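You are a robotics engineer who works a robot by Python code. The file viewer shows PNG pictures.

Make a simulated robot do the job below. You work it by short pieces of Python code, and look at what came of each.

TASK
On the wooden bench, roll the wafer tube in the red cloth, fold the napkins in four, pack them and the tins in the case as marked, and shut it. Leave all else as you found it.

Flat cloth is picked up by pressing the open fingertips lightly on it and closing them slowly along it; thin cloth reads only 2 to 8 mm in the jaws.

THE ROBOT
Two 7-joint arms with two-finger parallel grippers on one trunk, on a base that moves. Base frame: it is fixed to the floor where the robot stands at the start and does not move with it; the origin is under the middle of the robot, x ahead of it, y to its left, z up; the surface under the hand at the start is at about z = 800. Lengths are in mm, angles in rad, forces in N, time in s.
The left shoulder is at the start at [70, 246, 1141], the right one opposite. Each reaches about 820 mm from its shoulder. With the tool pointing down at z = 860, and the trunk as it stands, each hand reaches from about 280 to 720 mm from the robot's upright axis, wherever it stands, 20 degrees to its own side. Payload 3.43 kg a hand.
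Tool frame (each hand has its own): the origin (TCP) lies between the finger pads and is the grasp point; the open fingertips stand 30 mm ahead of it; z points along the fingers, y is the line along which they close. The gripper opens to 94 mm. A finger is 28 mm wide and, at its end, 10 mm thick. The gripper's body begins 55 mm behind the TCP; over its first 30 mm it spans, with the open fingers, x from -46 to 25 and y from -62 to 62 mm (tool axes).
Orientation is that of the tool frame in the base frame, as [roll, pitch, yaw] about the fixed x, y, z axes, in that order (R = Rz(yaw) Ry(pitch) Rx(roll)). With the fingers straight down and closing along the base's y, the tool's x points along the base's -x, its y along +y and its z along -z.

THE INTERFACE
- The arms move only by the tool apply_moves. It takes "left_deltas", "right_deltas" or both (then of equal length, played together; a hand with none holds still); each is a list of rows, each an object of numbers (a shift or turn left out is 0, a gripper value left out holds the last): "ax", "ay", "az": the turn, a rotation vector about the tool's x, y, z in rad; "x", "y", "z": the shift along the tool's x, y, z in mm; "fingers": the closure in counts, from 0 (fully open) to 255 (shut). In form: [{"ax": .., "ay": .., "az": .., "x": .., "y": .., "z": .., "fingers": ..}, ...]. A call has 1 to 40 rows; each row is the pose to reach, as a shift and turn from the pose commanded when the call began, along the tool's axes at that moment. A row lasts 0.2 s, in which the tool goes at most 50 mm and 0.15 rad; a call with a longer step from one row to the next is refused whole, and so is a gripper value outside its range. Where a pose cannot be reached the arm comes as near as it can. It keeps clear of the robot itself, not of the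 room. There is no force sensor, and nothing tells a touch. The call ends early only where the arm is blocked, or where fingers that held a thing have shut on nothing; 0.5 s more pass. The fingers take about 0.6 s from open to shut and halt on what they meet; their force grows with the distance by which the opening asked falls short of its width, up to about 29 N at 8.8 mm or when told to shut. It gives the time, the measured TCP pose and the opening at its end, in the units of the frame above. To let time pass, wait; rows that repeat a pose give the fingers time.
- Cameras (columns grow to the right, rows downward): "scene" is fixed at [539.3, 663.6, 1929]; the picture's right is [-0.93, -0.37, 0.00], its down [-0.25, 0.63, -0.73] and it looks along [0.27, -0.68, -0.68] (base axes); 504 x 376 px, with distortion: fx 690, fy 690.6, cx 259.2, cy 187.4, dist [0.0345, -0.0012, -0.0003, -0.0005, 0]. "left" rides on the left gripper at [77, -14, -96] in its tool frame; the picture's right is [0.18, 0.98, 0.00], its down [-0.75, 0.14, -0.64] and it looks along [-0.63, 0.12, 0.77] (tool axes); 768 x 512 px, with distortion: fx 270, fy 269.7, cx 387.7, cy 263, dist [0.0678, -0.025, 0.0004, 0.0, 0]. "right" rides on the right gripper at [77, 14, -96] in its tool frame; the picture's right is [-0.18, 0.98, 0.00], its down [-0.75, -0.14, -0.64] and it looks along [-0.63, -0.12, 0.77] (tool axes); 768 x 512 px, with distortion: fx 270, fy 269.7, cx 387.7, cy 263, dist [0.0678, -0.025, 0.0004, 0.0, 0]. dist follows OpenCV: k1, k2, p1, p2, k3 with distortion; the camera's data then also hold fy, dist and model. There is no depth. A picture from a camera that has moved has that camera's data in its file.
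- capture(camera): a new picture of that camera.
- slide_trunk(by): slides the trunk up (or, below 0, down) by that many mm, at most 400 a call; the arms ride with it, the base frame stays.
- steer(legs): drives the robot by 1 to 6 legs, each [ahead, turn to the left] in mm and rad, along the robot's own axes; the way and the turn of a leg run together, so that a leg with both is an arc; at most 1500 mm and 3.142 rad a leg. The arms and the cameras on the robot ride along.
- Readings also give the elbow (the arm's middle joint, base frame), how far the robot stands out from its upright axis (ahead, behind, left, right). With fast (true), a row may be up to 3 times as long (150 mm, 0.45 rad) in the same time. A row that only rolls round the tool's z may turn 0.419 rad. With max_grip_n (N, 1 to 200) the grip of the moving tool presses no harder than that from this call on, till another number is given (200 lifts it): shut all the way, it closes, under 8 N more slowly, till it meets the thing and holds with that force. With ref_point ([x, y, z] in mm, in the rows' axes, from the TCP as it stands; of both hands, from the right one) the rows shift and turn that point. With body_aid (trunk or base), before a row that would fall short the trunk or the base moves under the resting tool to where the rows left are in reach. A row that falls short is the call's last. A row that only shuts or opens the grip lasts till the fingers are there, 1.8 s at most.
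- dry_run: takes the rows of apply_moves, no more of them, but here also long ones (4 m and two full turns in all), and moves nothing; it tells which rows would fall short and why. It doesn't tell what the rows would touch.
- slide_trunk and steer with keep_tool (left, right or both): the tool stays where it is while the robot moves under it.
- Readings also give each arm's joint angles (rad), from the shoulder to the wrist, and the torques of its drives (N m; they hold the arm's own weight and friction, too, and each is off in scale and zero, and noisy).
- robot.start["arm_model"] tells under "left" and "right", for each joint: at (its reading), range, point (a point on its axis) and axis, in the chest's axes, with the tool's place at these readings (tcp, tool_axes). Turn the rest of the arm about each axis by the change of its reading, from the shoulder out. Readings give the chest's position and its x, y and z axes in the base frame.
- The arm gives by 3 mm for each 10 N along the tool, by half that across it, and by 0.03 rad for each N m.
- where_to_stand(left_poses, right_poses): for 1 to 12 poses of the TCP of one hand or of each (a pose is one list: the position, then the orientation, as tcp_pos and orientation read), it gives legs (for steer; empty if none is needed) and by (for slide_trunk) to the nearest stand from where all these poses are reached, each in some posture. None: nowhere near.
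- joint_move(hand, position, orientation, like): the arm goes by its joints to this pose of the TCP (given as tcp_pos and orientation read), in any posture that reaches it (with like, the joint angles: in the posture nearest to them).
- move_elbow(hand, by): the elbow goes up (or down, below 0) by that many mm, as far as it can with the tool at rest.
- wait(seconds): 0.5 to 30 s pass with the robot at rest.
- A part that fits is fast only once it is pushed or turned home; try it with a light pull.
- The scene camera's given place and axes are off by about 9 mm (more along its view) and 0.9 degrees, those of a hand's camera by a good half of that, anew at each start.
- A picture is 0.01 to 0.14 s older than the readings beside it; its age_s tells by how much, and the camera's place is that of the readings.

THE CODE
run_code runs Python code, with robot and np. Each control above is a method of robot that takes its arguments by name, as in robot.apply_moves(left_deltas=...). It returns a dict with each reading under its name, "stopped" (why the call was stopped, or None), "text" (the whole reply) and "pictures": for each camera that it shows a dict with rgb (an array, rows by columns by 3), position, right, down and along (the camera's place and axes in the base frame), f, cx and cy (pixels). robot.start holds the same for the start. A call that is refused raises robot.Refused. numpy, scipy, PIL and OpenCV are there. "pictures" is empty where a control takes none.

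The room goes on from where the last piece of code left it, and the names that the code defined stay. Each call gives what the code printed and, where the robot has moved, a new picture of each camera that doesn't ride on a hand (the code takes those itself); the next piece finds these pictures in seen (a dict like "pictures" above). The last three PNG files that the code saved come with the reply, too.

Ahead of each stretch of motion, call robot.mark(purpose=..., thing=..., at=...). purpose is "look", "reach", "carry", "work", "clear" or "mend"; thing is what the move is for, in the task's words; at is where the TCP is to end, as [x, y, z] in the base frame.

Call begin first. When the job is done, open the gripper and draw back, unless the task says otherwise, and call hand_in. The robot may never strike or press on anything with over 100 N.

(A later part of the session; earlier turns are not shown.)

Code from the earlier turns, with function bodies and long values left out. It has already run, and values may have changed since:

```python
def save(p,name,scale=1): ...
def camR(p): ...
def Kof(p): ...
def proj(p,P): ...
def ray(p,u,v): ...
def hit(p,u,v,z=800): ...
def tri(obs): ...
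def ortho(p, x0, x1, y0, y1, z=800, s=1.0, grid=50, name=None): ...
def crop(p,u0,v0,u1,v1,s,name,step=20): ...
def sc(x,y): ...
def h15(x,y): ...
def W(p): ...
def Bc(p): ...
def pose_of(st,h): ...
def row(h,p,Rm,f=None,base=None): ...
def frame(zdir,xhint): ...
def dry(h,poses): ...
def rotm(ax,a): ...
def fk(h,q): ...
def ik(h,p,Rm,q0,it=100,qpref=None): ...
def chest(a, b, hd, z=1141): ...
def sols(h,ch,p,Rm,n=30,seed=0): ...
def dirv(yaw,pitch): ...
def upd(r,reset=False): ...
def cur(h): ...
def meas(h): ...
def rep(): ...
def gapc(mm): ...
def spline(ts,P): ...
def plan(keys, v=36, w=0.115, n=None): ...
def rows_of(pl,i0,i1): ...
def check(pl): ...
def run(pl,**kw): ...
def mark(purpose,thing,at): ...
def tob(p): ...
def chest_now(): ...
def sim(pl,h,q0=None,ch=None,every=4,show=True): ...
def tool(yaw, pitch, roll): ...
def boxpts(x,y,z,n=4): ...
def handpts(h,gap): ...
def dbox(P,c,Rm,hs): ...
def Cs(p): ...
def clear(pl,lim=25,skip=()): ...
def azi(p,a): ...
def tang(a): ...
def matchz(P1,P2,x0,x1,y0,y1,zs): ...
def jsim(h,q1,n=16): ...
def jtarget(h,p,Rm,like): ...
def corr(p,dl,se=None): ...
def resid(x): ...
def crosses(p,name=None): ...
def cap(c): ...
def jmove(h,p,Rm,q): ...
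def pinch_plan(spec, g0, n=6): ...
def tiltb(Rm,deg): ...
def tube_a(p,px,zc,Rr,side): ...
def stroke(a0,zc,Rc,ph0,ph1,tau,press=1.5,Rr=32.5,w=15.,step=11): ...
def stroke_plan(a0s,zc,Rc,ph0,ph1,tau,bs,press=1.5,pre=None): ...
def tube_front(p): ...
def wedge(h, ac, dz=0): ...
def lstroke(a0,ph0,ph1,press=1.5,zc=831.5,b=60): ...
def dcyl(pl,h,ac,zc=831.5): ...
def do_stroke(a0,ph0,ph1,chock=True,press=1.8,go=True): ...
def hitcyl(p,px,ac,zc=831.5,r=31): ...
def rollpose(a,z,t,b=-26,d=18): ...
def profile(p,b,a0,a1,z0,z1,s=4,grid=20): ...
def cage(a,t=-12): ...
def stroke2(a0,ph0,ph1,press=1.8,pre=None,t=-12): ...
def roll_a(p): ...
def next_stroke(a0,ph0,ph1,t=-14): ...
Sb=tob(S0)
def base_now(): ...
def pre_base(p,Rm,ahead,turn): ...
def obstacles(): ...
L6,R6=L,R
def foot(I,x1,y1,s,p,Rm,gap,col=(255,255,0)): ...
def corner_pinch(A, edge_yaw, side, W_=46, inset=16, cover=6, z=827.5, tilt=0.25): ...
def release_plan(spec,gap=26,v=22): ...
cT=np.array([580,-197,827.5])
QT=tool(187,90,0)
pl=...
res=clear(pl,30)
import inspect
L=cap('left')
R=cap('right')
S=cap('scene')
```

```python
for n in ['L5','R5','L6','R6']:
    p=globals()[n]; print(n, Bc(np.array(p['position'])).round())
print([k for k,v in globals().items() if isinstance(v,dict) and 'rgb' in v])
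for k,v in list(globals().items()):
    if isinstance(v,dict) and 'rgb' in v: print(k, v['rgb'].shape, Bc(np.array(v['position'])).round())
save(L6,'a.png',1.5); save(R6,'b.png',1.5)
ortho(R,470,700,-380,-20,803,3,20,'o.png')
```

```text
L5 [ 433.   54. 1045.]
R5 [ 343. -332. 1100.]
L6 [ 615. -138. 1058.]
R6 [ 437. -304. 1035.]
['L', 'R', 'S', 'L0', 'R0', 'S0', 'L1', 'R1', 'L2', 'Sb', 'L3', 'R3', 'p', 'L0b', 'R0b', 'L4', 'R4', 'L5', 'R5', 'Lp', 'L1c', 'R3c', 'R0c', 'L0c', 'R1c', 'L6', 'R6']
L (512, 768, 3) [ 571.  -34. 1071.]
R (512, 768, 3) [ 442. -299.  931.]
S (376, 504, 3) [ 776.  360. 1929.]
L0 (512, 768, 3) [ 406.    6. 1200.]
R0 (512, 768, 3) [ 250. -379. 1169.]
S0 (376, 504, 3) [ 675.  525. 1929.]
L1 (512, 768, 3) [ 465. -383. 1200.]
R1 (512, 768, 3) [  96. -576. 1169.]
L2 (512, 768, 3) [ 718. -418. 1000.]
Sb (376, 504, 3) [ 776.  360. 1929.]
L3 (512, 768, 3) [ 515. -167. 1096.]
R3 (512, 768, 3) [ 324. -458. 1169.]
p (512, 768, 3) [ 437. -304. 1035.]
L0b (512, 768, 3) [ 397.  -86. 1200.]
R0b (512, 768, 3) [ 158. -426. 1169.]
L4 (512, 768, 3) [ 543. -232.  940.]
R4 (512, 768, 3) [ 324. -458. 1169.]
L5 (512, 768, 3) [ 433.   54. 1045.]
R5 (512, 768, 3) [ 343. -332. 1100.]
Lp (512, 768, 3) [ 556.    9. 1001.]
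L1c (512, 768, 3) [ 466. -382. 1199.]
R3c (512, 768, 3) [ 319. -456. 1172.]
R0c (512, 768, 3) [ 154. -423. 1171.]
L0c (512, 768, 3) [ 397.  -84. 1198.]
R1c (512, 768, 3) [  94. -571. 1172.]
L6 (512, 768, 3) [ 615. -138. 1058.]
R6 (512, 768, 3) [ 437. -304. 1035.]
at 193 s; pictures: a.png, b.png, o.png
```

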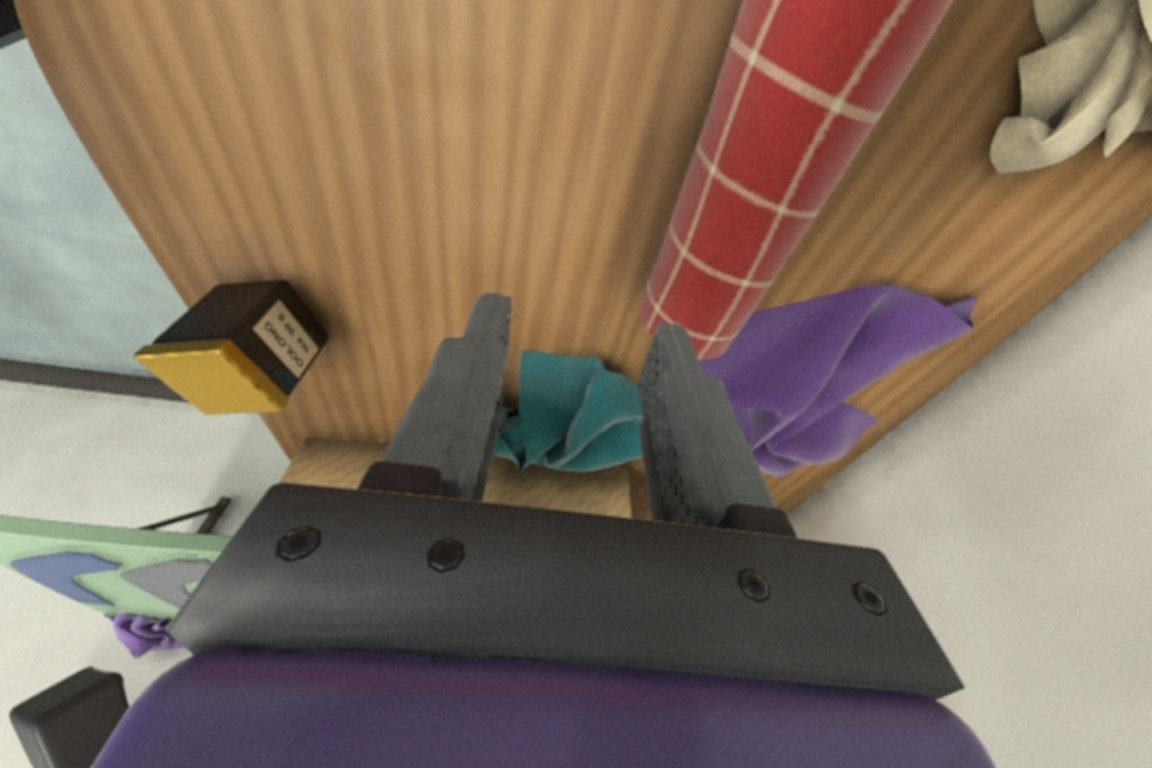

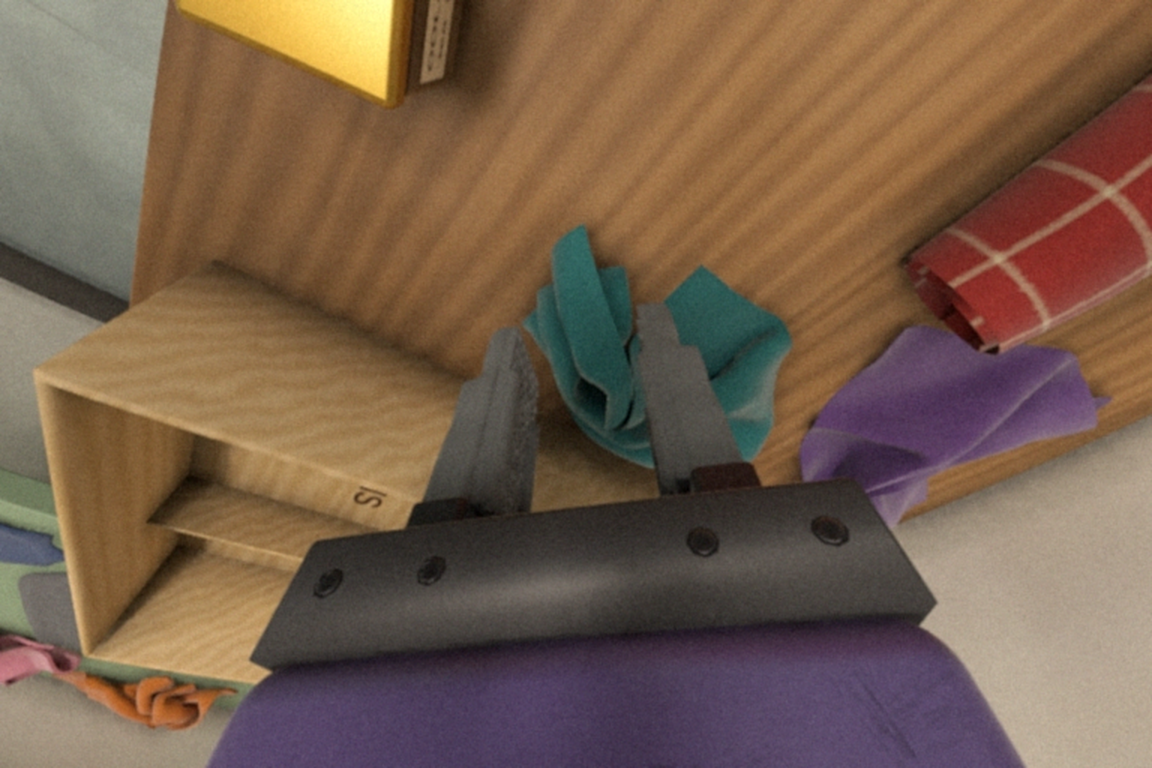

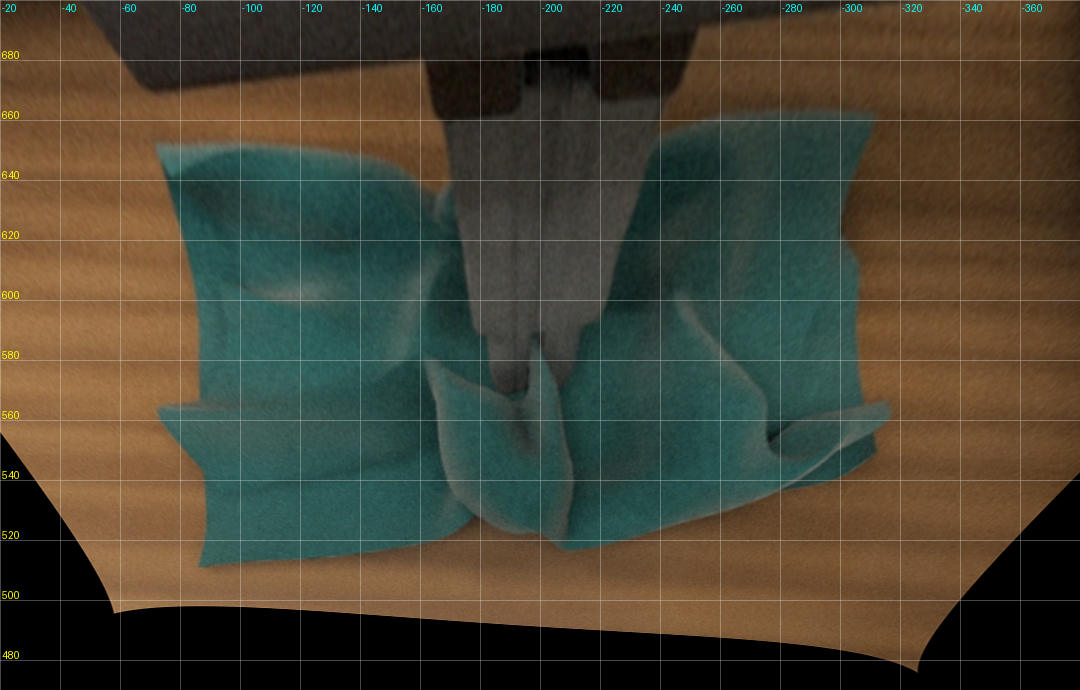

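```python
pl=plan({'right':[([580,-197,900],None,None)]},v=18)
clear(pl); 
mark('work','teal napkin',[580,-197,900])
run(pl); rep()
L=cap('left'); R=cap('right')
save(L,'L.png',1.5); save(R,'R.png',1.5); crop(L,280,180,480,360,5,'c3.png',20)
```

```text
clear {('right', 'fing', 'bench'): (12.9, 0)}
left p [581.3  18.9 975. ] cmd [580.  20. 975.] z [ 0.    0.01 -1.  ] x [-0.05  1.    0.  ] gap 40.0 q [ 2.57  0.61  0.58  2.19 -0.68 -1.17  0.01] elb [ 456.  278. 1335.]
right p [ 580.3 -197.3  900. ] cmd [ 580. -197.  900.] z [-0. -0. -1.] x [-0.99 -0.12  0.  ] gap 2.5 q [ 2.33 -0.02  0.6   1.8  -0.41 -0.85  0.84] elb [ 391. -346. 1324.]
t 194.6 base [151. -63.] -12.7 chest [ 151.  -63. 1142.] stopped None
at 195 s; pictures: scene, L.png, R.png, c3.png
```

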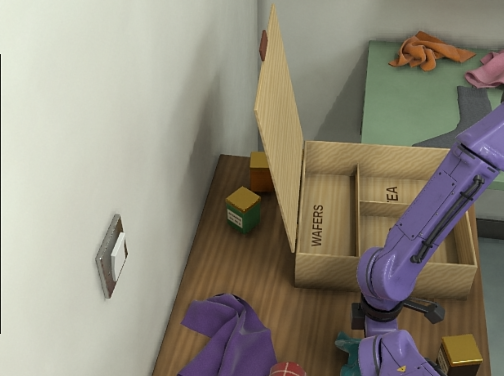

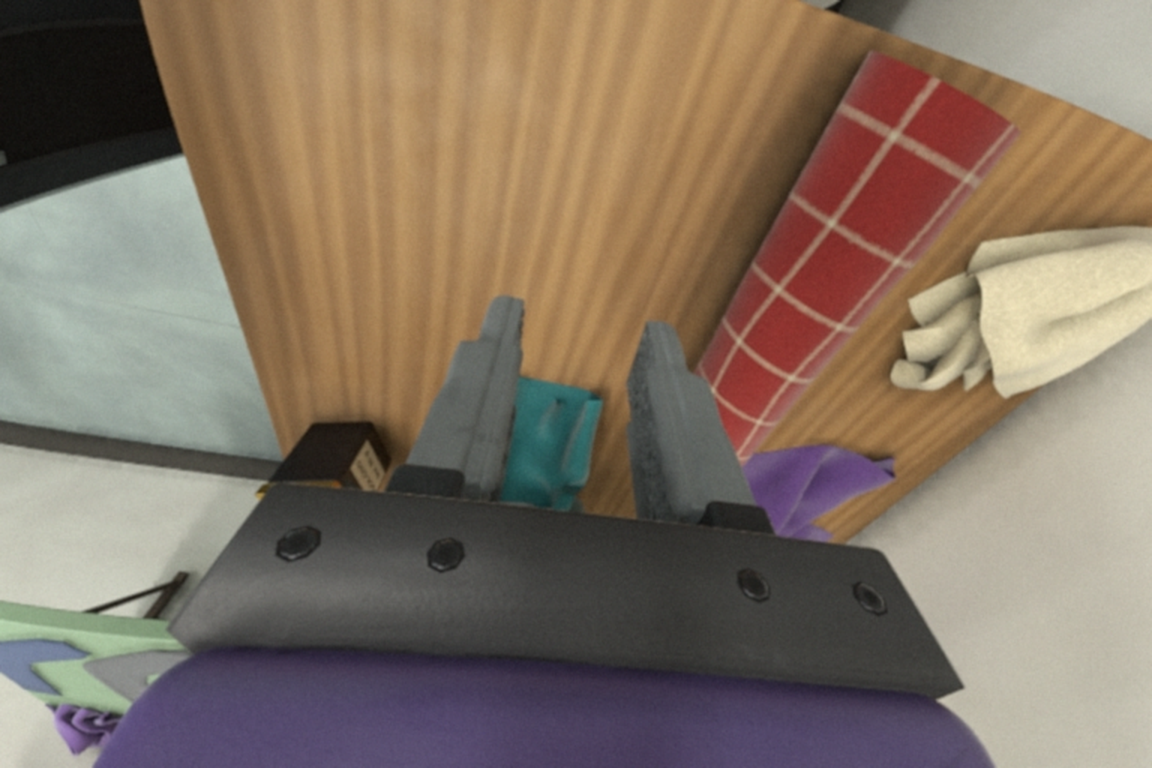

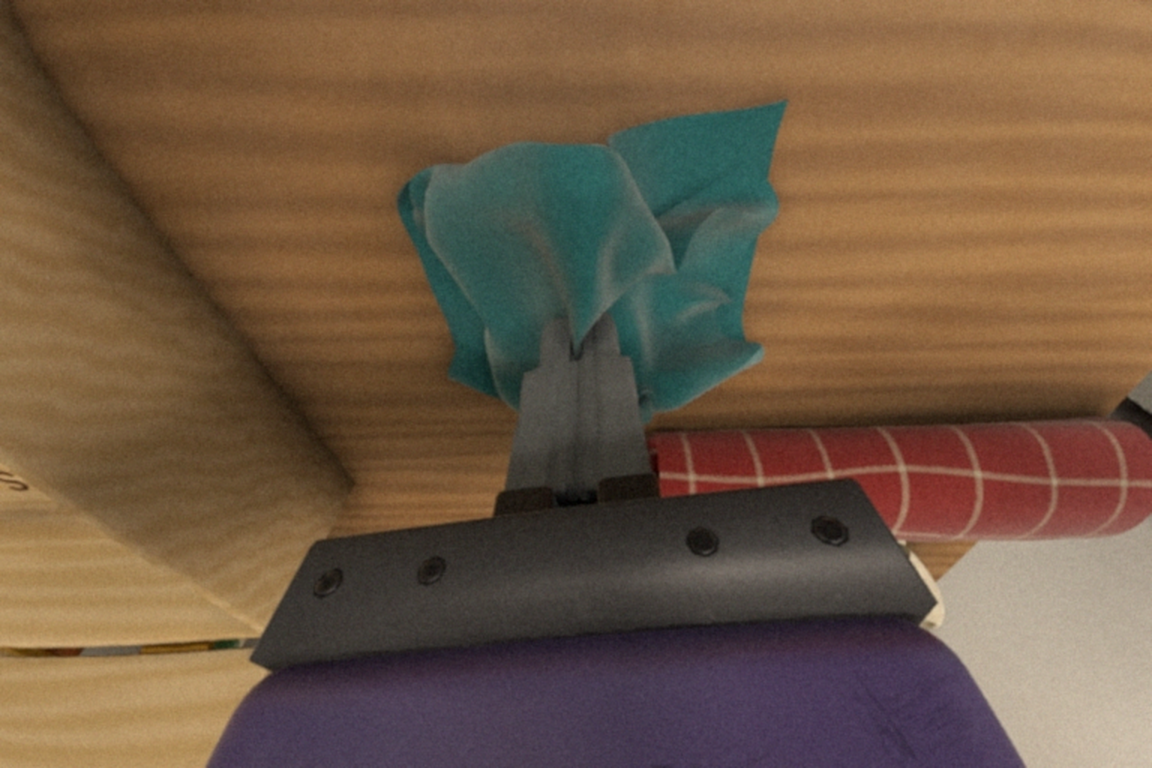

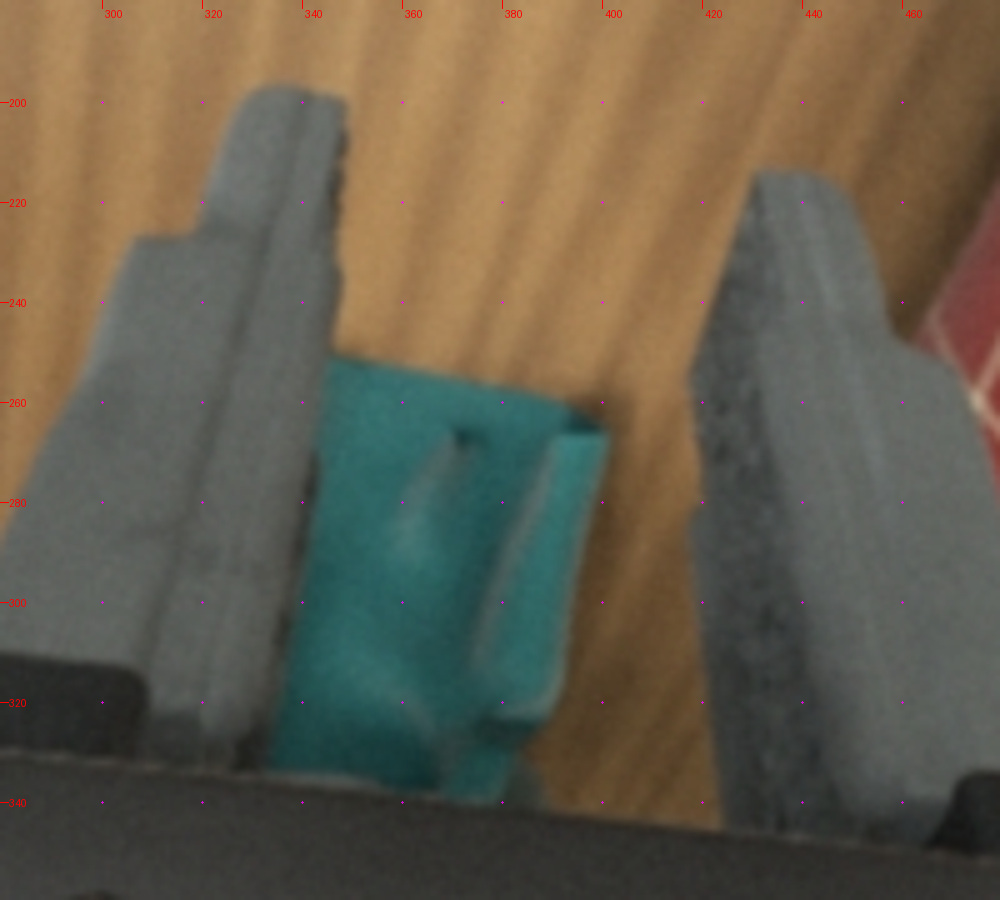

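```python
ortho(R,470,700,-380,-20,803,3,20,'o.png'); crop(R,240,40,540,300,4,'c1.png',20)
```

```text
at 195 s; pictures: o.png, c1.png
```

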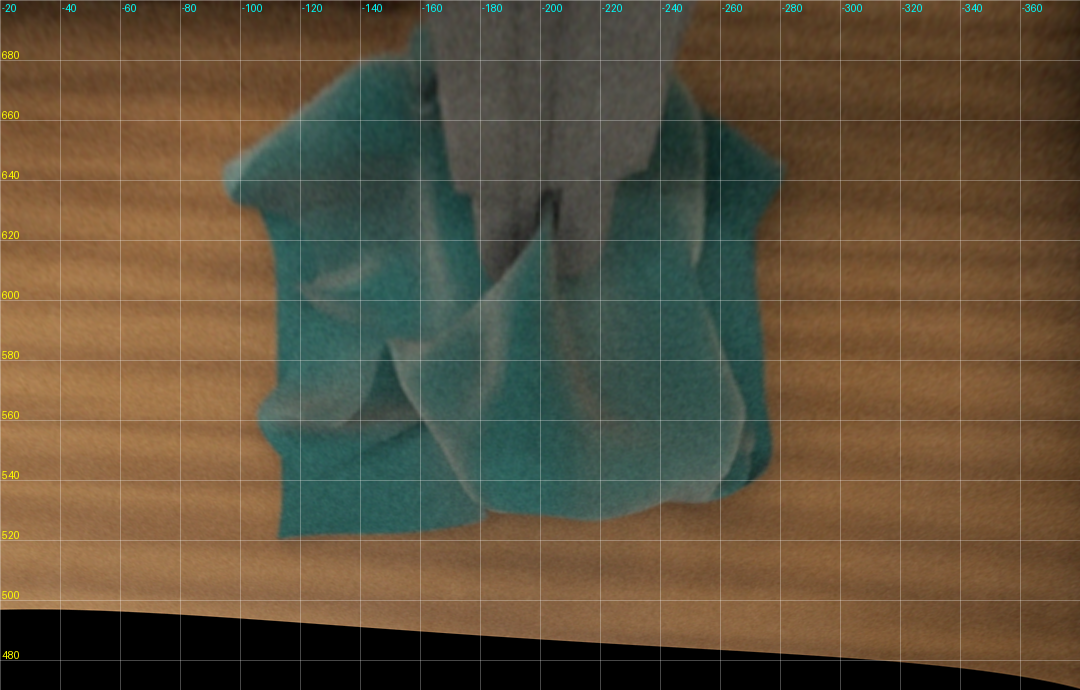

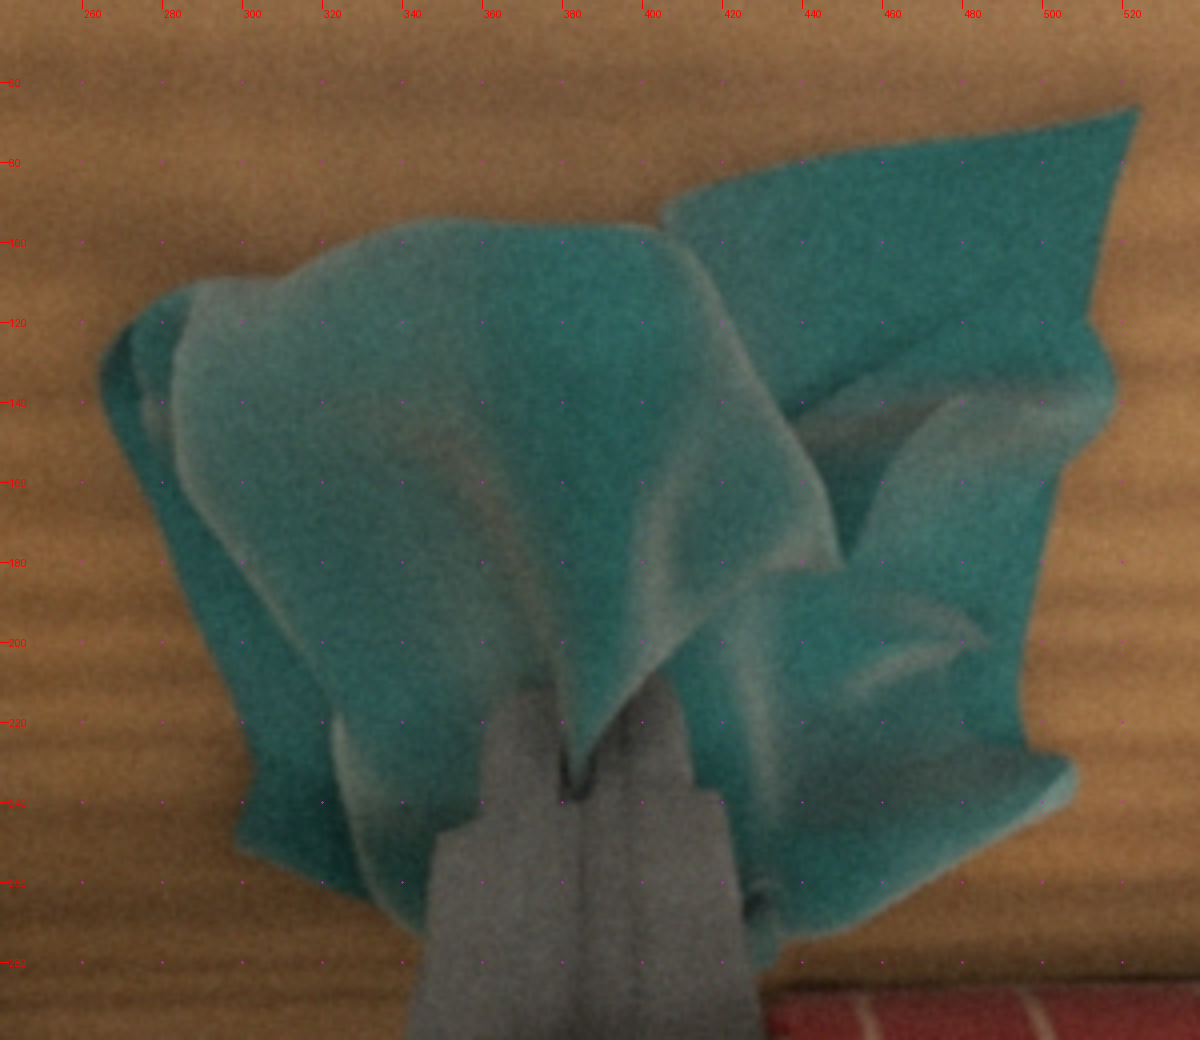

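```python
pl=plan({'right':[([580,-197,985],None,None)]},v=22)
clear(pl); 
mark('work','teal napkin',[580,-197,985])
run(pl); rep()
L=cap('left'); R=cap('right'); S=cap('scene')
crop(R,240,60,540,320,4,'c1.png',20); save(L,'L.png',1.5); crop(S,280,250,504,376,4,'c3.png',20)
```

```text
clear {}
left p [581.3  19.  974.9] cmd [580.  20. 975.] z [ 0.    0.01 -1.  ] x [-0.05  1.    0.  ] gap 40.0 q [ 2.57  0.61  0.58  2.19 -0.68 -1.17  0.01] elb [ 456.  278. 1336.]
right p [ 580.1 -197.2  985. ] cmd [ 580. -197.  985.] z [-0. -0. -1.] x [-0.99 -0.12  0.  ] gap 2.5 q [ 2.49  0.08  0.68  1.81 -0.28 -1.08  0.86] elb [ 354. -363. 1359.]
t 196.0 base [151. -63.] -12.7 chest [ 151.  -63. 1142.] stopped None
at 196 s; pictures: scene, c1.png, L.png, c3.png
```

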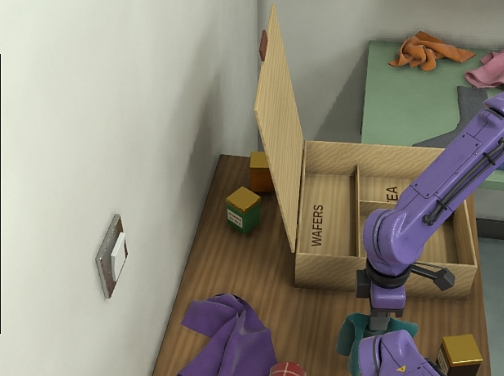

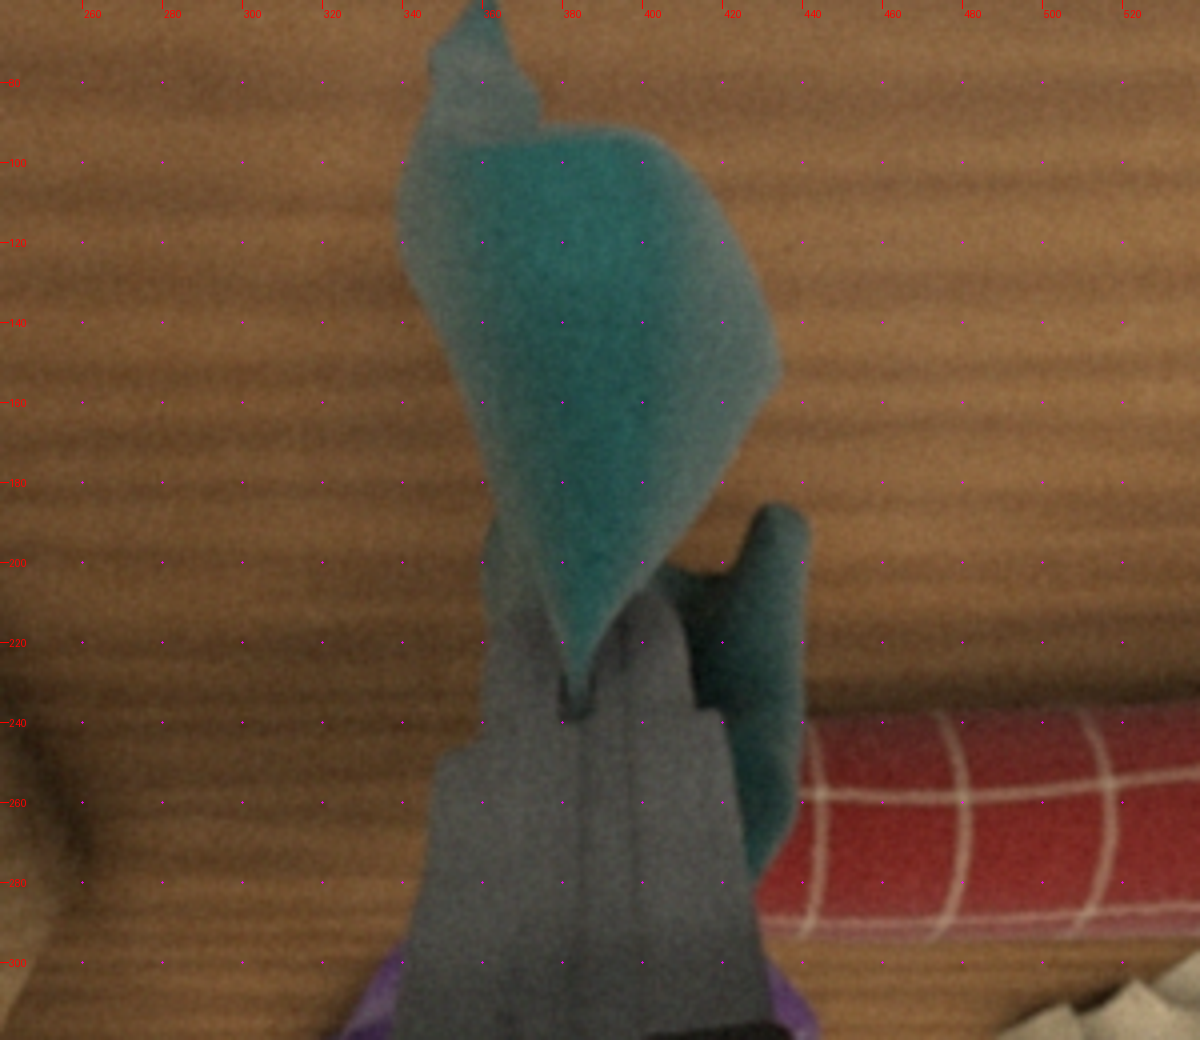

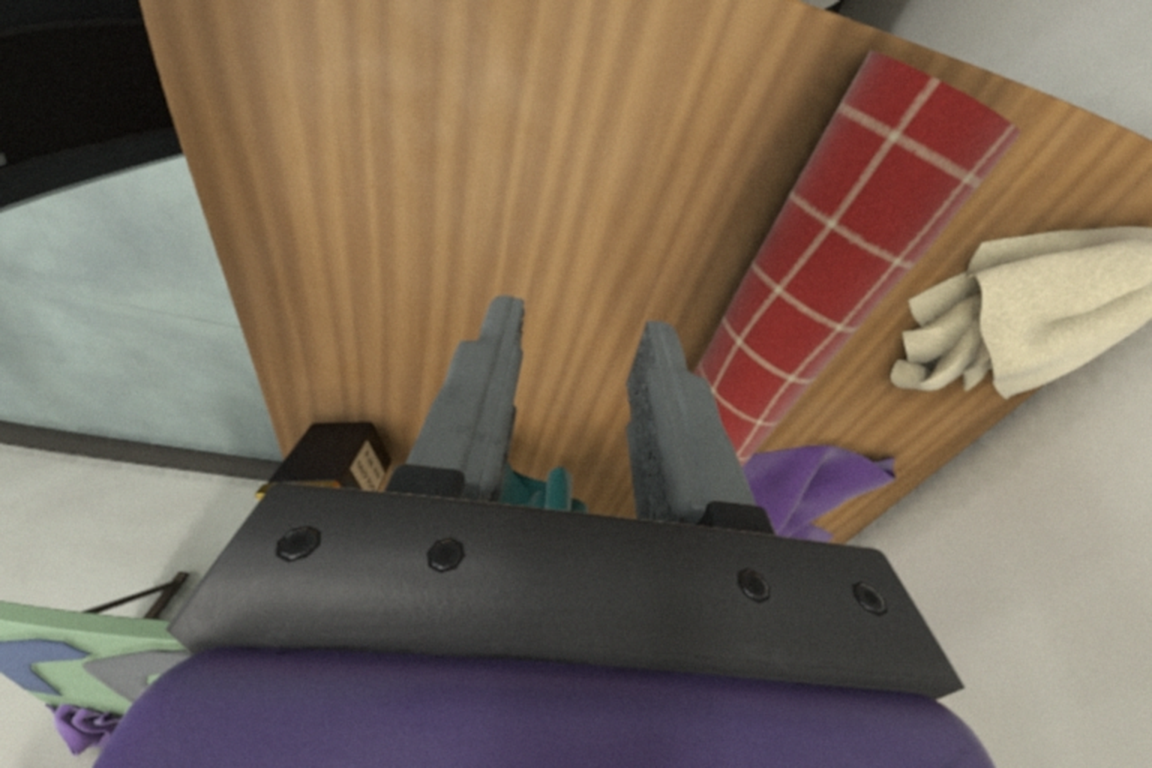

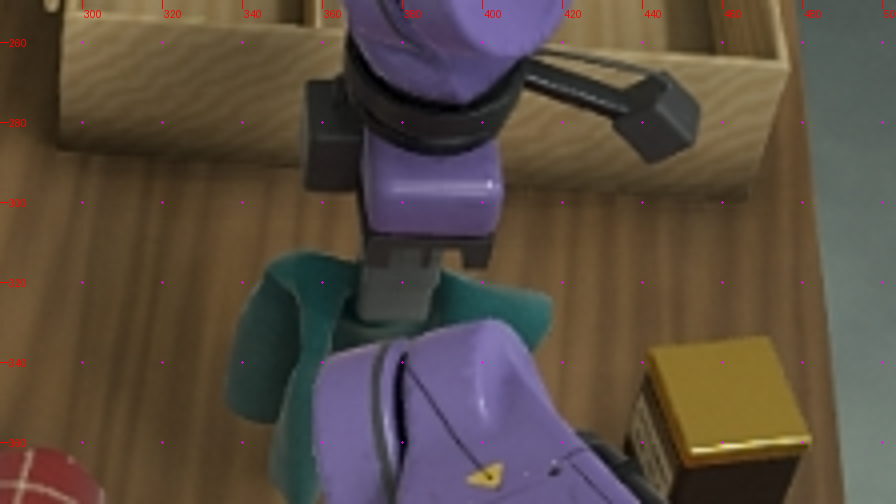

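```python
crop(L,320,280,420,350,10,'c1.png',10); save(R,'R.png',1.5)
print(tri([(L,372,313),(R,432,186)]))
for uv in [(372,313),(340,312),(388,336)]:
    print(uv,[hit(L,*uv,z).round() for z in (800,820,840,860)])
```

```text
(array([ 605.27, -158.03,  855.27]), [1.4, 1.4])
(372, 313) [array([ 617., -224.,  800.]), array([ 614., -201.,  820.]), array([ 610., -177.,  840.]), array([ 606., -153.,  860.])]
(340, 312) [array([ 570., -233.,  800.]), array([ 569., -209.,  820.]), array([ 569., -185.,  840.]), array([ 569., -160.,  860.])]
(388, 336) [array([ 655., -275.,  800.]), array([ 648., -248.,  820.]), array([ 642., -220.,  840.]), array([ 635., -193.,  860.])]
at 196 s; pictures: c1.png, R.png
```

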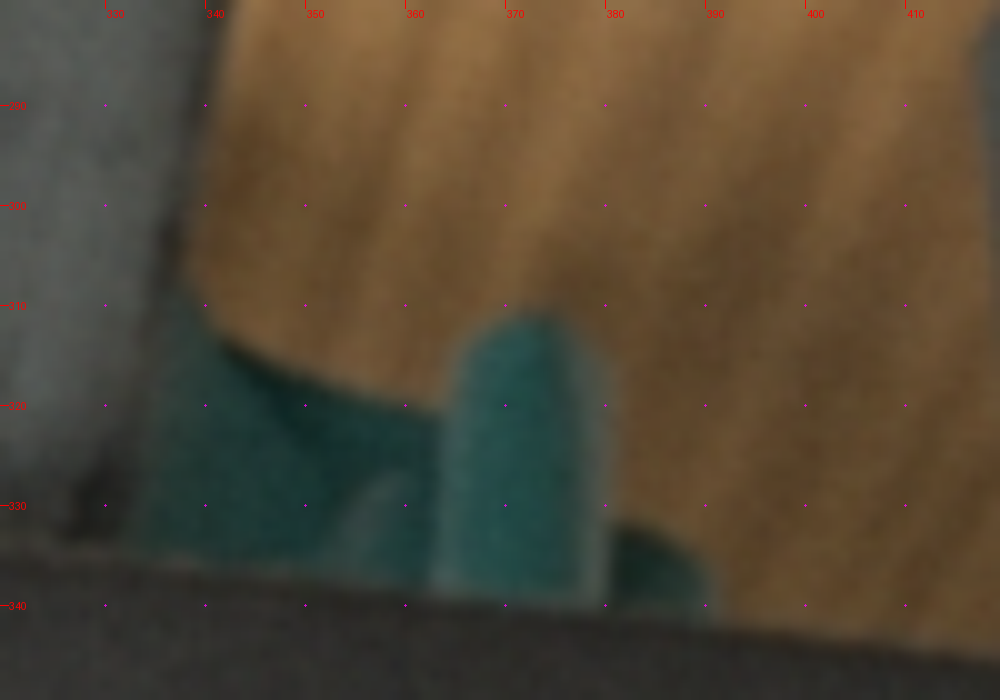

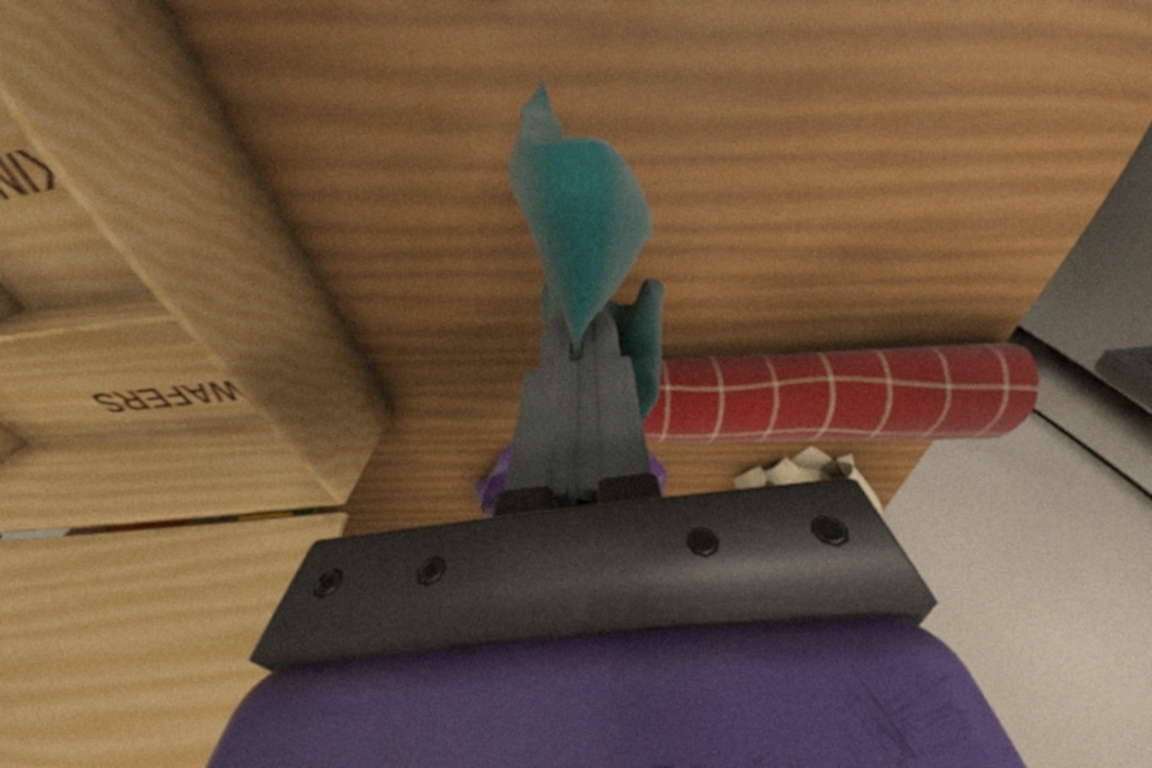

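```python
def tipkey(T,Q,g=None): return (np.array(T,float)-30*Q[:,2],Q,g)
Q0=tool(92,90,0)
keys=[tipkey([670,-265,957],tool(130,90,0)),
      tipkey([708,-303,934],Q0),
      tipkey([665,-305,913],tiltb(Q0,-6)),
      tipkey([615,-305,882],tiltb(Q0,-16)),
      tipkey([570,-305,848],tiltb(Q0,-26)),
      tipkey([535,-305,820],tiltb(Q0,-32))]
pl=plan({'right':keys},v=[30,26,20,20,18,14],w=0.14)
print(len(pl['right'])); clear(pl,40); print(check(pl))
```

```text
28
clear {('right', 'body', 'lid'): (30.4, 12), ('right', 'body', 'caseL'): (39.2, 22), ('right', 'fing', 'bench'): (14.4, 27), ('right', 'body', 'oolong'): (21.5, 27), ('right', 'cam', 'oolong'): (29.5, 27)}
28 rows: every row is in reach
True
at 198 s; pictures: scene
```

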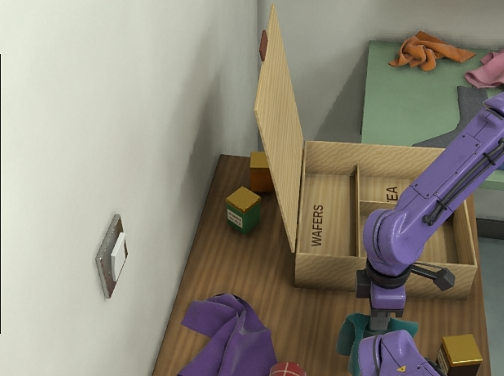

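```python
keys=[tipkey([670,-260,957],tool(130,90,0)),
      tipkey([708,-296,934],Q0),
      tipkey([665,-299,913],tiltb(Q0,-6)),
      tipkey([615,-300,882],tiltb(Q0,-16)),
      tipkey([572,-301,848],tiltb(Q0,-25)),
      tipkey([538,-302,820],tiltb(Q0,-30))]
pl=plan({'right':keys},v=[30,26,20,20,18,14],w=0.14)
c=clear(pl,40)
if check(pl):
    mark('work','teal napkin',pl['right'][-1][0]); run(pl); rep()
L=cap('left'); R=cap('right'); S=cap('scene')
save(R,'R.png',1.5); crop(S,280,250,504,376,4,'c3.png',20); crop(L,240,240,440,360,5,'c1.png',20)
```

```text
clear {('right', 'body', 'lid'): (37.3, 13), ('right', 'fing', 'bench'): (14.8, 27), ('right', 'body', 'oolong'): (20.9, 27), ('right', 'cam', 'oolong'): (32.5, 27)}
28 rows: every row is in reach
left p [581.5  18.6 974.9] cmd [580.  20. 975.] z [ 0.    0.01 -1.  ] x [-0.05  1.    0.  ] gap 40.0 q [ 2.57  0.61  0.58  2.19 -0.68 -1.17  0.01] elb [ 456.  278. 1335.]
right p [ 522.9 -302.4  845.8] cmd [ 523. -302.  846.] z [ 0.5   0.   -0.86] x [-0.03  1.   -0.02] gap 2.5 q [ 2.46 -0.23  0.2   2.37 -0.14  0.53  1.5 ] elb [ 375. -292. 1342.]
t 203.7 base [151. -63.] -12.7 chest [ 151.  -63. 1142.] stopped None
at 204 s; pictures: scene, R.png, c3.png, c1.png
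```

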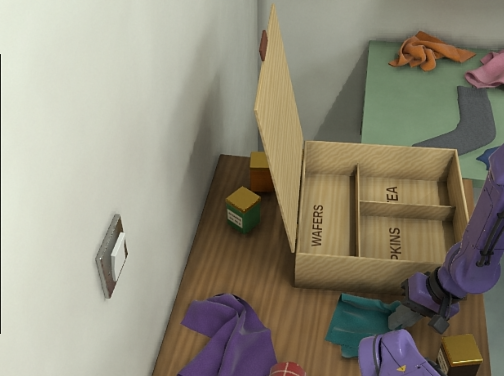

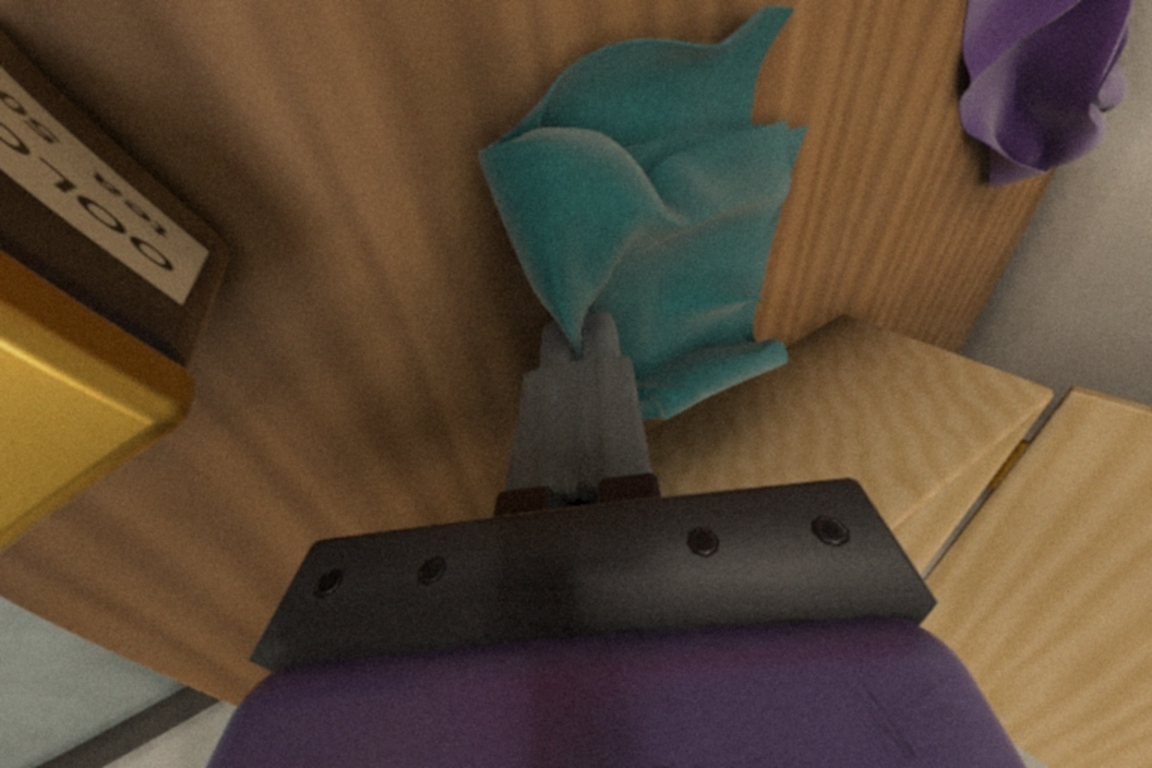

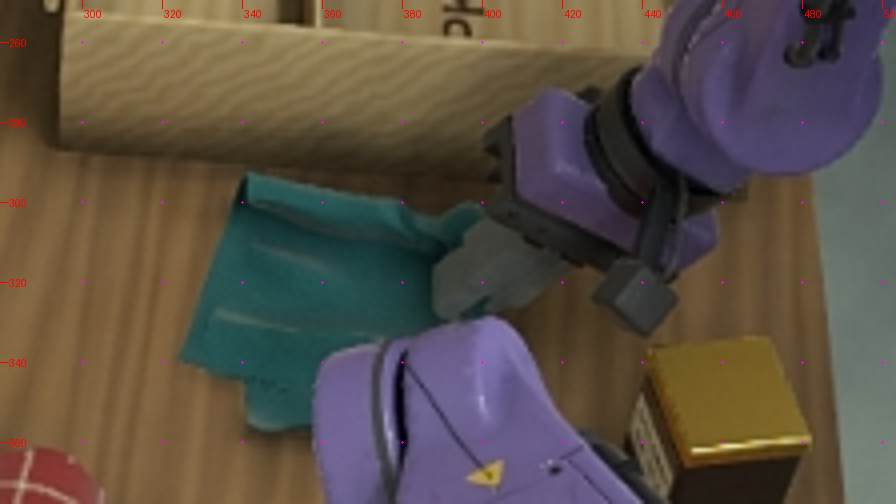

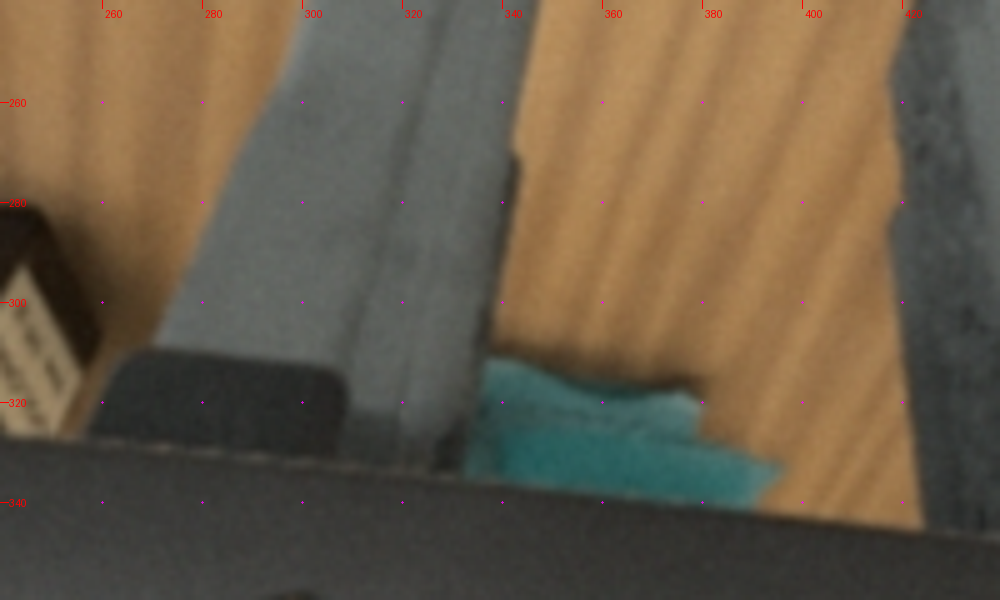

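```python
ortho(R,480,700,-400,-170,812,4,20,'o.png'); crop(R,300,0,560,300,4,'c1.png',20); ortho(S,480,700,-400,-170,812,4,20,'o2.png')
```

```text
at 204 s; pictures: o.png, c1.png, o2.png
```

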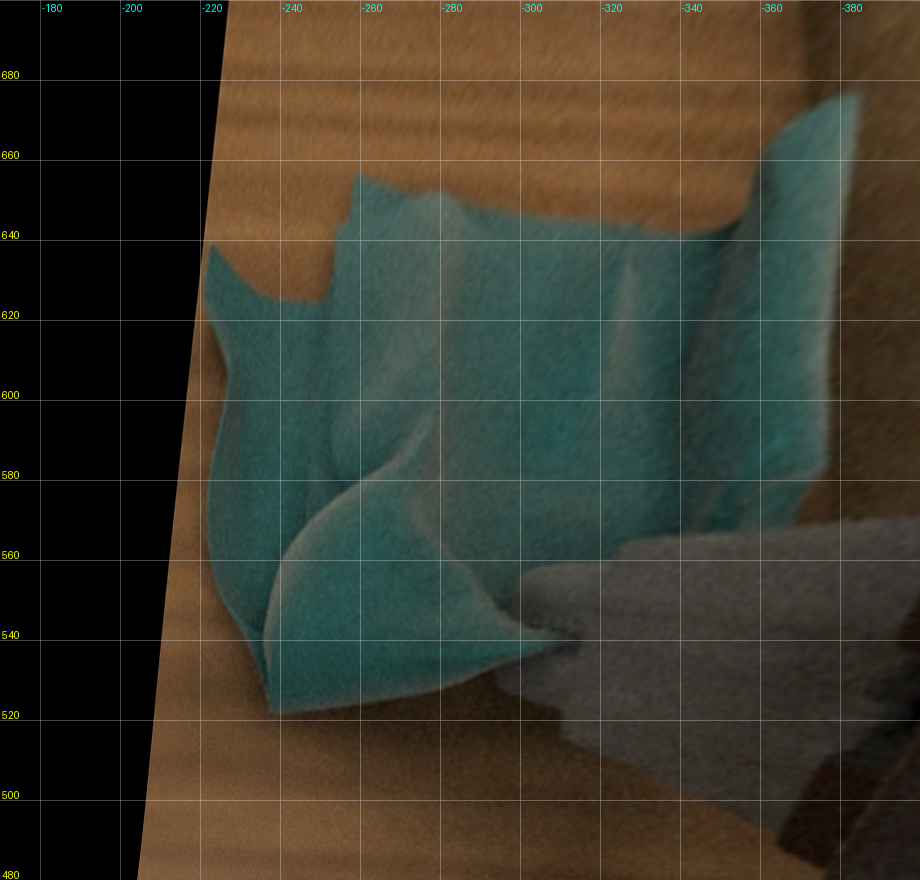

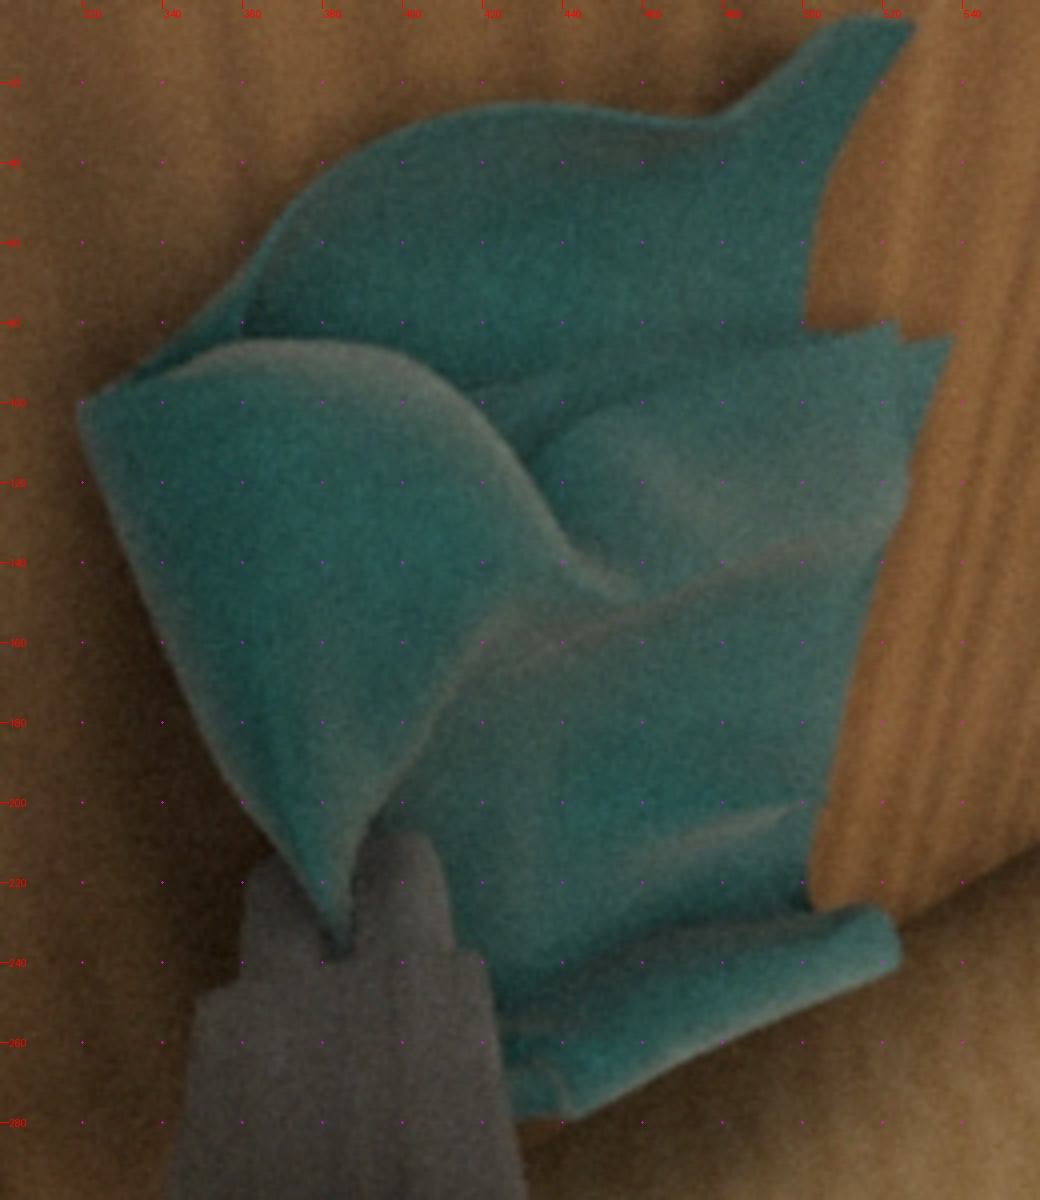

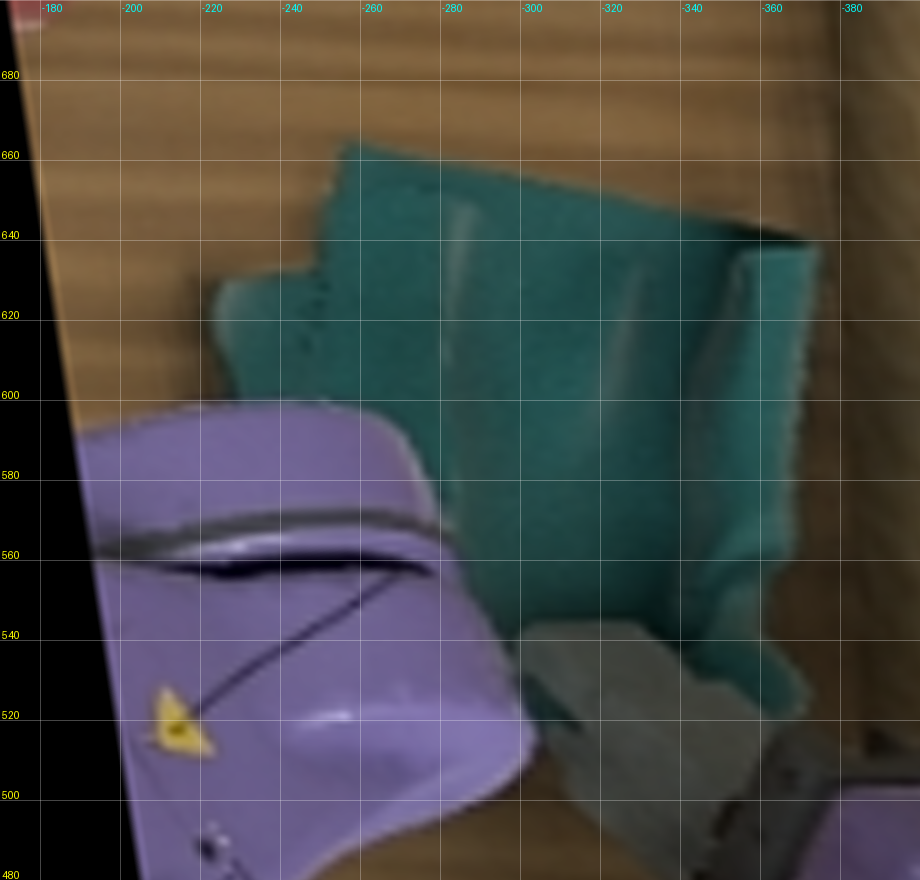

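```python
ortho(S,720,990,-370,-90,815,3.5,20,'o.png'); ortho(Sb,720,990,-370,-90,815,3.5,20,'o2.png')
for n in ['L0c','R0c','L1c','R1c','R3c','L5','R5','L6','R6','L2','L3','L4','Lp']:
    p=globals()[n]; print(n,p['position'].round(),proj(p,np.array([[750,-178,800],[950,-130,800],[950,-320,800],[780,-320,800]])).round().tolist())
```

```text
L0c [ 405.    7. 1198.] [[301.0, 270.0], [341.0, 331.0], [262.0, 334.0], [233.0, 283.0]]
R0c [ 245. -378. 1171.] [[587.0, 289.0], [610.0, 339.0], [521.0, 356.0], [512.0, 316.0]]
L1c [ 540. -267. 1199.] [[515.0, 158.0], [570.0, 243.0], [466.0, 281.0], [432.0, 218.0]]
R1c [ 220. -536. 1172.] [[-10000.0, -10000.0], [-10000.0, -10000.0], [797.0, 250.0], [779.0, 192.0]]
R3c [ 413. -372. 1172.] [[534.0, 252.0], [545.0, 320.0], [455.0, 330.0], [451.0, 277.0]]
L5 [ 409.  150. 1045.] [[570.0, 349.0], [715.0, 346.0], [625.0, 402.0], [541.0, 393.0]]
R5 [ 409. -246. 1100.] [[100.0, 182.0], [4.0, 245.0], [-10000.0, -10000.0], [-31.0, 52.0]]
L6 [ 630.    4. 1058.] [[469.0, 216.0], [666.0, 206.0], [556.0, 303.0], [453.0, 290.0]]
R6 [ 495. -198. 1035.] [[604.0, 217.0], [730.0, 279.0], [572.0, 351.0], [501.0, 305.0]]
L2 [ 794. -246. 1000.] [[-10000.0, -10000.0], [-10000.0, -10000.0], [256.0, 309.0], [418.0, 467.0]]
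L3 [ 539.  -47. 1096.] [[-10000.0, -10000.0], [-10000.0, -10000.0], [-10000.0, -10000.0], [-10000.0, -10000.0]]
L4 [ 581. -104.  940.] [[-10000.0, -10000.0], [-10000.0, -10000.0], [-10000.0, -10000.0], [-10000.0, -10000.0]]
Lp [ 540.  134. 1001.] [[454.0, 327.0], [577.0, 295.0], [520.0, 360.0], [444.0, 373.0]]
at 204 s; pictures: o.png, o2.png
```

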